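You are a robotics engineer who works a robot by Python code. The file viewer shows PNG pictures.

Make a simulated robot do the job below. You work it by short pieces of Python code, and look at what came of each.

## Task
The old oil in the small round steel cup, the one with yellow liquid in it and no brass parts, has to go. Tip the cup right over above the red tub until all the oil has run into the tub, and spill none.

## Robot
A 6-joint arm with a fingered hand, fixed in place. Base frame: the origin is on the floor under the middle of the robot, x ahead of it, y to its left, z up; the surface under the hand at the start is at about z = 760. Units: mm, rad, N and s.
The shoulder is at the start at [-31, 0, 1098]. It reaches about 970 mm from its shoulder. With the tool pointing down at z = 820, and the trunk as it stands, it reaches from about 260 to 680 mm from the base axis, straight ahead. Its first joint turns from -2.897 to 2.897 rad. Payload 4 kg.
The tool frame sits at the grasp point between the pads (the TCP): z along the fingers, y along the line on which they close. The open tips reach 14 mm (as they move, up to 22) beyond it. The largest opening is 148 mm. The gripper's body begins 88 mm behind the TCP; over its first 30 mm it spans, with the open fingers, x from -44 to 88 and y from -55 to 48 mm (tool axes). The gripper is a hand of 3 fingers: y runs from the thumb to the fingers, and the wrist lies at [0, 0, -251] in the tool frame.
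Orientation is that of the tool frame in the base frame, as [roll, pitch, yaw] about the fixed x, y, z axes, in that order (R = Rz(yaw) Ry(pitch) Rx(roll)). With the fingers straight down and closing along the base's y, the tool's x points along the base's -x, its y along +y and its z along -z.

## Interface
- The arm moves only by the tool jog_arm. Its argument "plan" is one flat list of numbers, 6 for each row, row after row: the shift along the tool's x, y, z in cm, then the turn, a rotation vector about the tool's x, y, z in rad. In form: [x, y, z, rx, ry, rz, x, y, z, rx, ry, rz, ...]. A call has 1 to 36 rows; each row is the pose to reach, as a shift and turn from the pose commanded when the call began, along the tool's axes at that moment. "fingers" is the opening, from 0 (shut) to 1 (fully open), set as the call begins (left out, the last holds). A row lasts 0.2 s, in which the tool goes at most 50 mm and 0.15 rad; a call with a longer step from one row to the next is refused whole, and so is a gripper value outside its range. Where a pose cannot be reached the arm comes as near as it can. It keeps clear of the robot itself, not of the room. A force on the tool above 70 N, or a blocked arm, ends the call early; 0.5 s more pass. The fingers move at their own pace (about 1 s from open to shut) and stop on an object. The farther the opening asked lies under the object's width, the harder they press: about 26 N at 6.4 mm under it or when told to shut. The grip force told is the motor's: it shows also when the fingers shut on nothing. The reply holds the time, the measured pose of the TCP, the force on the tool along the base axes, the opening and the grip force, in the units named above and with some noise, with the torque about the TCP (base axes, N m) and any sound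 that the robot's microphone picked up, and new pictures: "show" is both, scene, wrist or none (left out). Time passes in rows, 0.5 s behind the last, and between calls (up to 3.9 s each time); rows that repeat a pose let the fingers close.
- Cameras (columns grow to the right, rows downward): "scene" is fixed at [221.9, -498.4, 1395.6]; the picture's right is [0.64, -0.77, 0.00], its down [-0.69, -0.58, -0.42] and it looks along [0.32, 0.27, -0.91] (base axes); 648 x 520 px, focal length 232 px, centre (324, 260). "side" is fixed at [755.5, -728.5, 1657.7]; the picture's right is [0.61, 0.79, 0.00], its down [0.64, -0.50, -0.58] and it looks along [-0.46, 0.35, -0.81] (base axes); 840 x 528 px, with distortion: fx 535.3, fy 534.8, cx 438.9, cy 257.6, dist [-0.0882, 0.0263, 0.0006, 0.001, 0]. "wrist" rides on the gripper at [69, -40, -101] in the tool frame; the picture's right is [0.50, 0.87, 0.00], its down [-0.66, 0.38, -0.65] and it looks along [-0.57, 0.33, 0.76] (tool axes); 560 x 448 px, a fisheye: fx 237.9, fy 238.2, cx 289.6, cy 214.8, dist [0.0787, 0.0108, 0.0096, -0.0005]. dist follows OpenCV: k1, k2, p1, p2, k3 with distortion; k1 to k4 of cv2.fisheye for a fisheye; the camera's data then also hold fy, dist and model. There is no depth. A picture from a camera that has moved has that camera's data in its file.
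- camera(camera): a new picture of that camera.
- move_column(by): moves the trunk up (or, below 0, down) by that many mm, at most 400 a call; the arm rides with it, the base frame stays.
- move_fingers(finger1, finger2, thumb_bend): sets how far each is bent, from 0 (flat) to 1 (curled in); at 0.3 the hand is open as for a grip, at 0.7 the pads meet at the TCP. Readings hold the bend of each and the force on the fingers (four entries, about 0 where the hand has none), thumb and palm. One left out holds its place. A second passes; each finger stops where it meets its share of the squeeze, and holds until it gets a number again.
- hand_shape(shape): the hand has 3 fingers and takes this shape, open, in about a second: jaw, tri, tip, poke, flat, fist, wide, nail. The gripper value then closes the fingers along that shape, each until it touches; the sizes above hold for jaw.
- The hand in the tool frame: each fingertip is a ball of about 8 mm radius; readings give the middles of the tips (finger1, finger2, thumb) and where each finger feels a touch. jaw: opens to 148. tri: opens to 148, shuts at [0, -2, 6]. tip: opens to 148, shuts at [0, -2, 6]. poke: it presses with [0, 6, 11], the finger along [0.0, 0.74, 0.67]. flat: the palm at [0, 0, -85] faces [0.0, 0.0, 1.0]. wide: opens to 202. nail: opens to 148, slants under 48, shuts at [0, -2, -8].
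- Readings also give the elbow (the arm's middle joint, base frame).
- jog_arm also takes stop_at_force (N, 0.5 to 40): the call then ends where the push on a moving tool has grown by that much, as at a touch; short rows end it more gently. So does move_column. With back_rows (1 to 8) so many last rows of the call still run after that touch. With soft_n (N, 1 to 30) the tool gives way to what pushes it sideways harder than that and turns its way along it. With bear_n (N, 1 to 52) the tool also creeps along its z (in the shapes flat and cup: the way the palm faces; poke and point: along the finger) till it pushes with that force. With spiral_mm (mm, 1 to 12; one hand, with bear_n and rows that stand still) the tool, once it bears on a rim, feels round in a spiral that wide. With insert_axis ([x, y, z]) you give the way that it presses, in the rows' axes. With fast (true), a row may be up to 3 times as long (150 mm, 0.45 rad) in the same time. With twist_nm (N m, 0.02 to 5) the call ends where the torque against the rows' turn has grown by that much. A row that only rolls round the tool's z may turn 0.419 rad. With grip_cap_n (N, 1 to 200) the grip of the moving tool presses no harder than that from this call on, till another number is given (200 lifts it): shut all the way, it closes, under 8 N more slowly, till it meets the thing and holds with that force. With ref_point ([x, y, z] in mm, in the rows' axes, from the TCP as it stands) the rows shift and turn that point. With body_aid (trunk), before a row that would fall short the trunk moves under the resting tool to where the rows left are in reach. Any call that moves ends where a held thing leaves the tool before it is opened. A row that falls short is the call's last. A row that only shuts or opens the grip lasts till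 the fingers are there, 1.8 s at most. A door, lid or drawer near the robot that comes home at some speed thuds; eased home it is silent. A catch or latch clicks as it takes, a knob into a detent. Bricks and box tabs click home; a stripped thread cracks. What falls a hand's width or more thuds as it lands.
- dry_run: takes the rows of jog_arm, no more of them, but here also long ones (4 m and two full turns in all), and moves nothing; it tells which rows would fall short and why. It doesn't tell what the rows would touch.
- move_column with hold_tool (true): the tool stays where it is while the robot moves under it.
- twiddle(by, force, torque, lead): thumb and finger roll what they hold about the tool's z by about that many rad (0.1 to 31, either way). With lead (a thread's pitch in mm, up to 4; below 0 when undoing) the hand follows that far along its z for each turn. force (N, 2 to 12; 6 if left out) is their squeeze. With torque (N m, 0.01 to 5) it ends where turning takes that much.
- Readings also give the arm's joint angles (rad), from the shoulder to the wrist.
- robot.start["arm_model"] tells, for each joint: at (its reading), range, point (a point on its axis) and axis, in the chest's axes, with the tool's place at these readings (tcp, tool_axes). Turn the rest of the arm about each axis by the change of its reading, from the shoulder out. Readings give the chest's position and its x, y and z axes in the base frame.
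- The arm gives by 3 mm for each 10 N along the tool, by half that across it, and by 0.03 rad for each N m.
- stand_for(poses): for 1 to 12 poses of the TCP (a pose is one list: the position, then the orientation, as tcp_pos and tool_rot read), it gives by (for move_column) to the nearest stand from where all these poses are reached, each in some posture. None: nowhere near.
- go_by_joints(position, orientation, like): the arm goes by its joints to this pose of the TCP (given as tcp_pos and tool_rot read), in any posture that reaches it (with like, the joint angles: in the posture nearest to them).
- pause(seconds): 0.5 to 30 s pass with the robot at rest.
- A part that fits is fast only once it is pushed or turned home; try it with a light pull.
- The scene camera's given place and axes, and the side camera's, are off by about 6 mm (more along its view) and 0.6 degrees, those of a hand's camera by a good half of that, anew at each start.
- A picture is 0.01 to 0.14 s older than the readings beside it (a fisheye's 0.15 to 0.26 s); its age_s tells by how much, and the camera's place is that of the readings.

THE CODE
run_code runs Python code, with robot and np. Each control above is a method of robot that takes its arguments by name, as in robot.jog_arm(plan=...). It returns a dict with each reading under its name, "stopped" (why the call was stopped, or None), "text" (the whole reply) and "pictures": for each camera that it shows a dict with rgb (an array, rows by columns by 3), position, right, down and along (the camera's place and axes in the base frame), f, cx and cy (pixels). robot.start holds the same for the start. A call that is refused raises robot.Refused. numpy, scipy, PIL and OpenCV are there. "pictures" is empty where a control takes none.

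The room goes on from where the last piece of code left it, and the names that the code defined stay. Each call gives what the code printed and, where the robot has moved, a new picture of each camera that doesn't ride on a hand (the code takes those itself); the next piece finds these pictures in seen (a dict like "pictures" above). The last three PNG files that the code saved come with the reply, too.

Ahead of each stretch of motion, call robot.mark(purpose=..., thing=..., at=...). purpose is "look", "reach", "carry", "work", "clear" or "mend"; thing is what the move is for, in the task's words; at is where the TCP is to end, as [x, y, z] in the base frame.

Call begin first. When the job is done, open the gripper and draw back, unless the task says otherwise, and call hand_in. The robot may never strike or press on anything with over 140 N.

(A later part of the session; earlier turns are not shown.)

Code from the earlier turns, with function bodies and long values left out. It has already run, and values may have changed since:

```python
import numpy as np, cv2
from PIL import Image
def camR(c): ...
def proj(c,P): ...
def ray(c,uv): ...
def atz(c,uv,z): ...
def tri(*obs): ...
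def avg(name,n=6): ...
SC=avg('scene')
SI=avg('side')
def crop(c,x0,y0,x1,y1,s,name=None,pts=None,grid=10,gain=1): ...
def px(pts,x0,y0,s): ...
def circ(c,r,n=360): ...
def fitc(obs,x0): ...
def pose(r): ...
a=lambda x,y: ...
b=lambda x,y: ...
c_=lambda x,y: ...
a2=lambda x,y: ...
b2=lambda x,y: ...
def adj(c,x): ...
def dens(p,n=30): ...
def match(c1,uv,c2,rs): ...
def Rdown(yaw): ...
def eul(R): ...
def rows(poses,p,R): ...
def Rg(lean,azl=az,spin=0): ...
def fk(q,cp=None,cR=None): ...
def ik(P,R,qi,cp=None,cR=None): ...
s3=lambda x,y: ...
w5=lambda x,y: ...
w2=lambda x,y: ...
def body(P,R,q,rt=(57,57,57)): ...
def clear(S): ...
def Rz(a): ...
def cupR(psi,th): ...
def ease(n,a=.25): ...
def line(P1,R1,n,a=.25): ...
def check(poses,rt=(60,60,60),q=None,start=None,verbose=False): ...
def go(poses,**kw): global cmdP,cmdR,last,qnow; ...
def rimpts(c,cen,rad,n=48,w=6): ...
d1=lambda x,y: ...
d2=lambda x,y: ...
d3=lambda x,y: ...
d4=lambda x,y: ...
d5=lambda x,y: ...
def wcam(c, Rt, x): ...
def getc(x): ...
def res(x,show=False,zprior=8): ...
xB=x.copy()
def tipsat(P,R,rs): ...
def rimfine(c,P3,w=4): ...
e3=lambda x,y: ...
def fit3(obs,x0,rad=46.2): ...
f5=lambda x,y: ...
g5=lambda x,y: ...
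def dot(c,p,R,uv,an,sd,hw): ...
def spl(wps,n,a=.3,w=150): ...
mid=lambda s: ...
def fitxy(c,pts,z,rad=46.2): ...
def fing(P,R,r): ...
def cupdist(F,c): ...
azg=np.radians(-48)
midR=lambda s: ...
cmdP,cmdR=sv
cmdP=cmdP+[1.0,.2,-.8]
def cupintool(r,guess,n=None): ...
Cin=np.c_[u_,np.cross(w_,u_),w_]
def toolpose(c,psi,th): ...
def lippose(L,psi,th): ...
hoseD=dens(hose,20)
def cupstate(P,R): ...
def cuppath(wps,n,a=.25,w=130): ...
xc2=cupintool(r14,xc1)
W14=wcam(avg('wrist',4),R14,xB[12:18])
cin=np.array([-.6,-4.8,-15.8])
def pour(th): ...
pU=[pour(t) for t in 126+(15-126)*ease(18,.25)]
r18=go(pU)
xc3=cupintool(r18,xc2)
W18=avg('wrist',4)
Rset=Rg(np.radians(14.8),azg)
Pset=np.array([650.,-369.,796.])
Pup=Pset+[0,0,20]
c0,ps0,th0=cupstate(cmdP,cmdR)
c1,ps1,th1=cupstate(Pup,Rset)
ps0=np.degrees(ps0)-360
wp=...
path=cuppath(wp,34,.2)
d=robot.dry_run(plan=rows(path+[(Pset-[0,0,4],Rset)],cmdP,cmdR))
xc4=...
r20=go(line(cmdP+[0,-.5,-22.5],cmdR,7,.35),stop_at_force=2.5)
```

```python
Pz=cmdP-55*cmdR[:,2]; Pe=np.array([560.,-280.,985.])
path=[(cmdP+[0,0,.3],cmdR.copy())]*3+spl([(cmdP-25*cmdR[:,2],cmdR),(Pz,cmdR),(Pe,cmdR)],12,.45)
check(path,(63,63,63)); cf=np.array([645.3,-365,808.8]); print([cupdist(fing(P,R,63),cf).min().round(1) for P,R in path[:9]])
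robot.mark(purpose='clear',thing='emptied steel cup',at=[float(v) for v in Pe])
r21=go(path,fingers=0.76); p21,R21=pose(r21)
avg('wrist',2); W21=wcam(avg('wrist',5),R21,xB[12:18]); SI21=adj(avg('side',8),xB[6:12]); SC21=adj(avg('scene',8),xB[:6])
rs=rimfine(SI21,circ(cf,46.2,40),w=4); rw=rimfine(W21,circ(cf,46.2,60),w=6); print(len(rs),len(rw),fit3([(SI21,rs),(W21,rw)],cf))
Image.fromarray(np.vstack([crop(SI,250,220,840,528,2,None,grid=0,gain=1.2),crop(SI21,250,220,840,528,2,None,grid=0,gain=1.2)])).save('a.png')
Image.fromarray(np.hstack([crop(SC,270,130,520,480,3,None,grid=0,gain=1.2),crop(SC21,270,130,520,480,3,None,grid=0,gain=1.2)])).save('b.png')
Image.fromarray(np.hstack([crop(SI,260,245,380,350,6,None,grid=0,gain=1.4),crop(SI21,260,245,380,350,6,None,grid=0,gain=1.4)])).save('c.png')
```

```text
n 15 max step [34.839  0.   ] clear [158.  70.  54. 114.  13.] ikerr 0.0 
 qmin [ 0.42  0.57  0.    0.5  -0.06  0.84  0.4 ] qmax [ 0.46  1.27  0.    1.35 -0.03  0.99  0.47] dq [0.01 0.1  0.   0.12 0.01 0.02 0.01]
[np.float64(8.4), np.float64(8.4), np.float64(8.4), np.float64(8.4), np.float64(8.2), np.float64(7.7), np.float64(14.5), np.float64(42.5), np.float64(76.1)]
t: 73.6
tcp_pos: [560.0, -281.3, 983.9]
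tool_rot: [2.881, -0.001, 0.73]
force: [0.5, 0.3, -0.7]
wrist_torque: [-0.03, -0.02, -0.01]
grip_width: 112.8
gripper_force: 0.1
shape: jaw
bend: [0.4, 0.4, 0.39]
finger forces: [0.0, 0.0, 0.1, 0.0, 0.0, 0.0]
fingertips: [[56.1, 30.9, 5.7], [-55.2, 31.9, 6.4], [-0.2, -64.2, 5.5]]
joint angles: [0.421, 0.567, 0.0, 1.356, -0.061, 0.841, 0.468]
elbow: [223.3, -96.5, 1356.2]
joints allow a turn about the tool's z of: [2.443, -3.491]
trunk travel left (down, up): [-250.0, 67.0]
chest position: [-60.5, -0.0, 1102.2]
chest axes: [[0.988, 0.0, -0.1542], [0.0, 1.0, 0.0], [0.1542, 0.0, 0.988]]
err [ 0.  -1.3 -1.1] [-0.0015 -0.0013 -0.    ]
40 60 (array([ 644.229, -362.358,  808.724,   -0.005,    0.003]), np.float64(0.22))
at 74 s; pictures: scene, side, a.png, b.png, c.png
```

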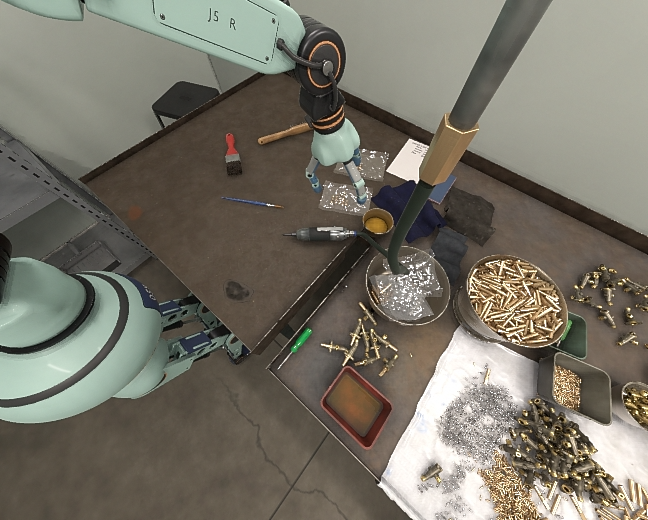

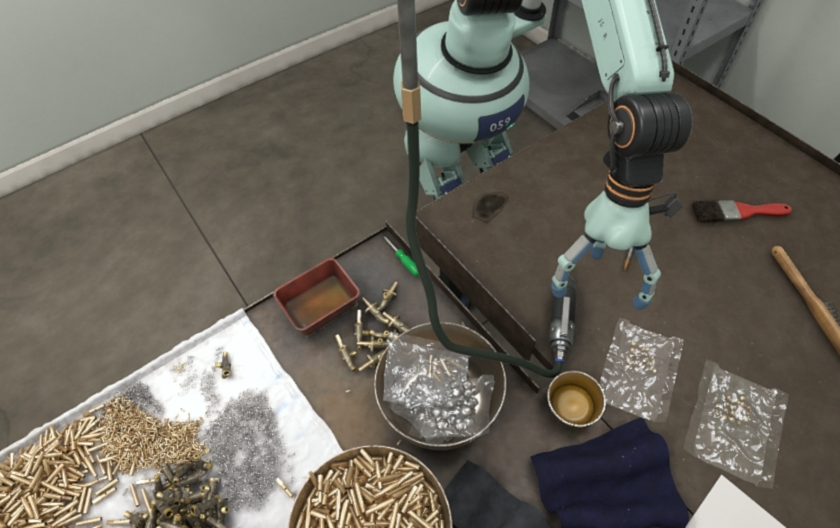

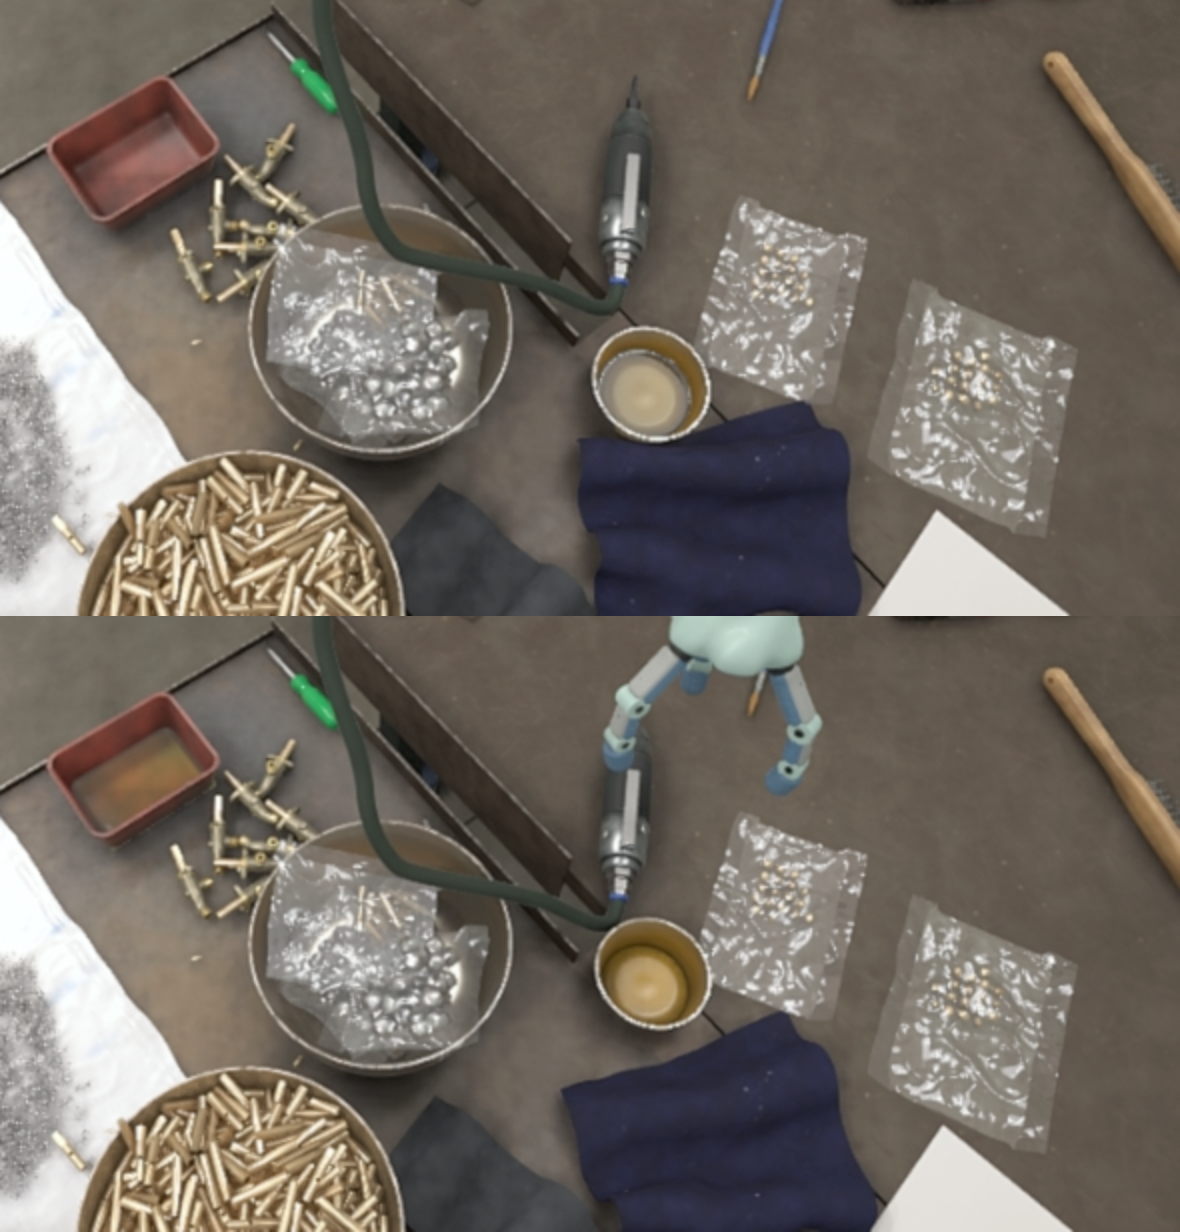

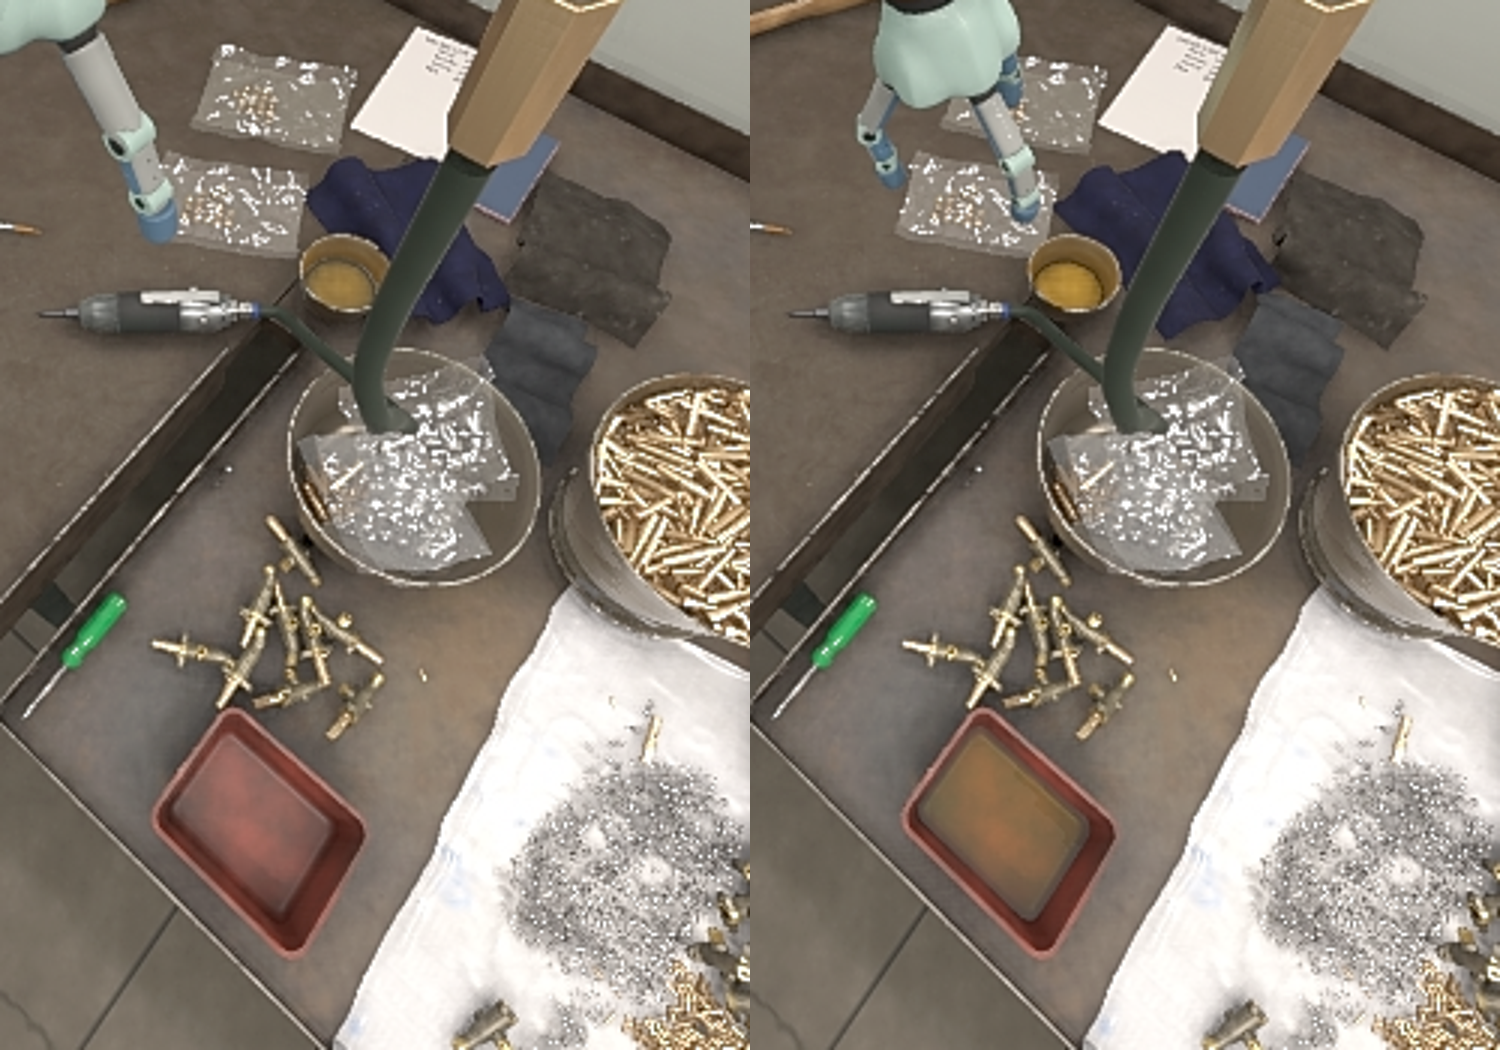

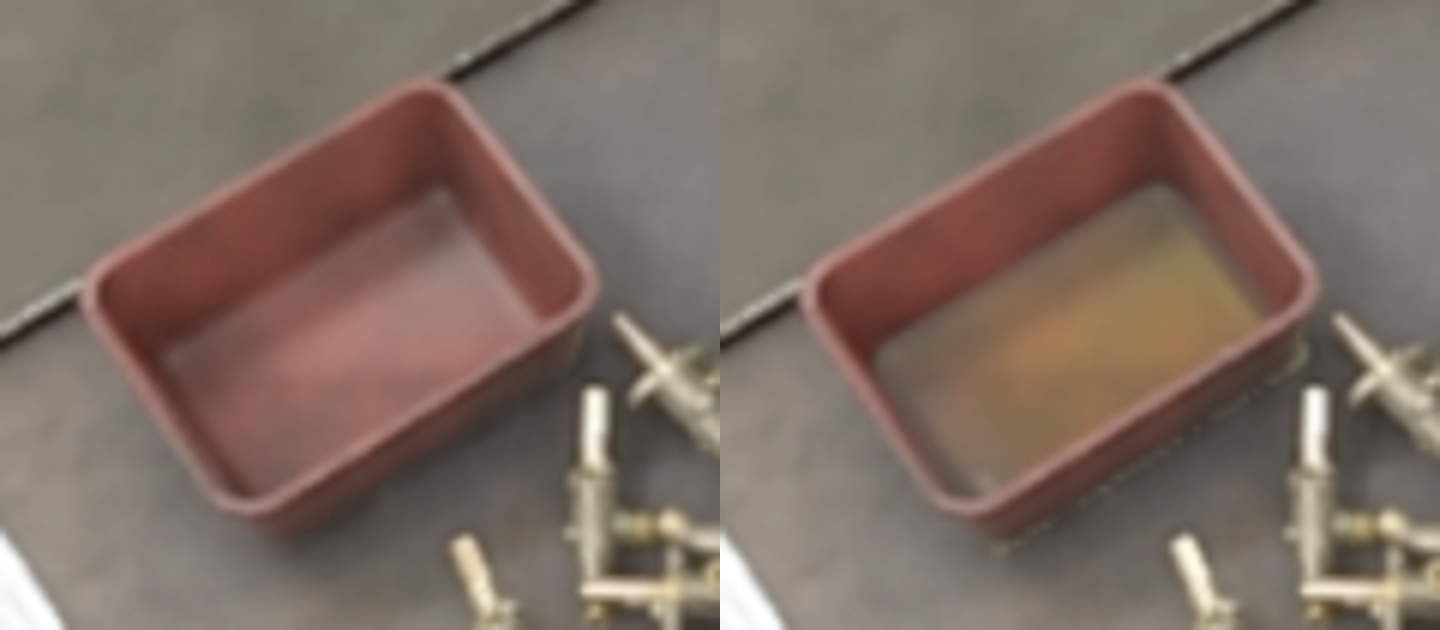

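Request:
hand_in()

```text
Handed in.
```

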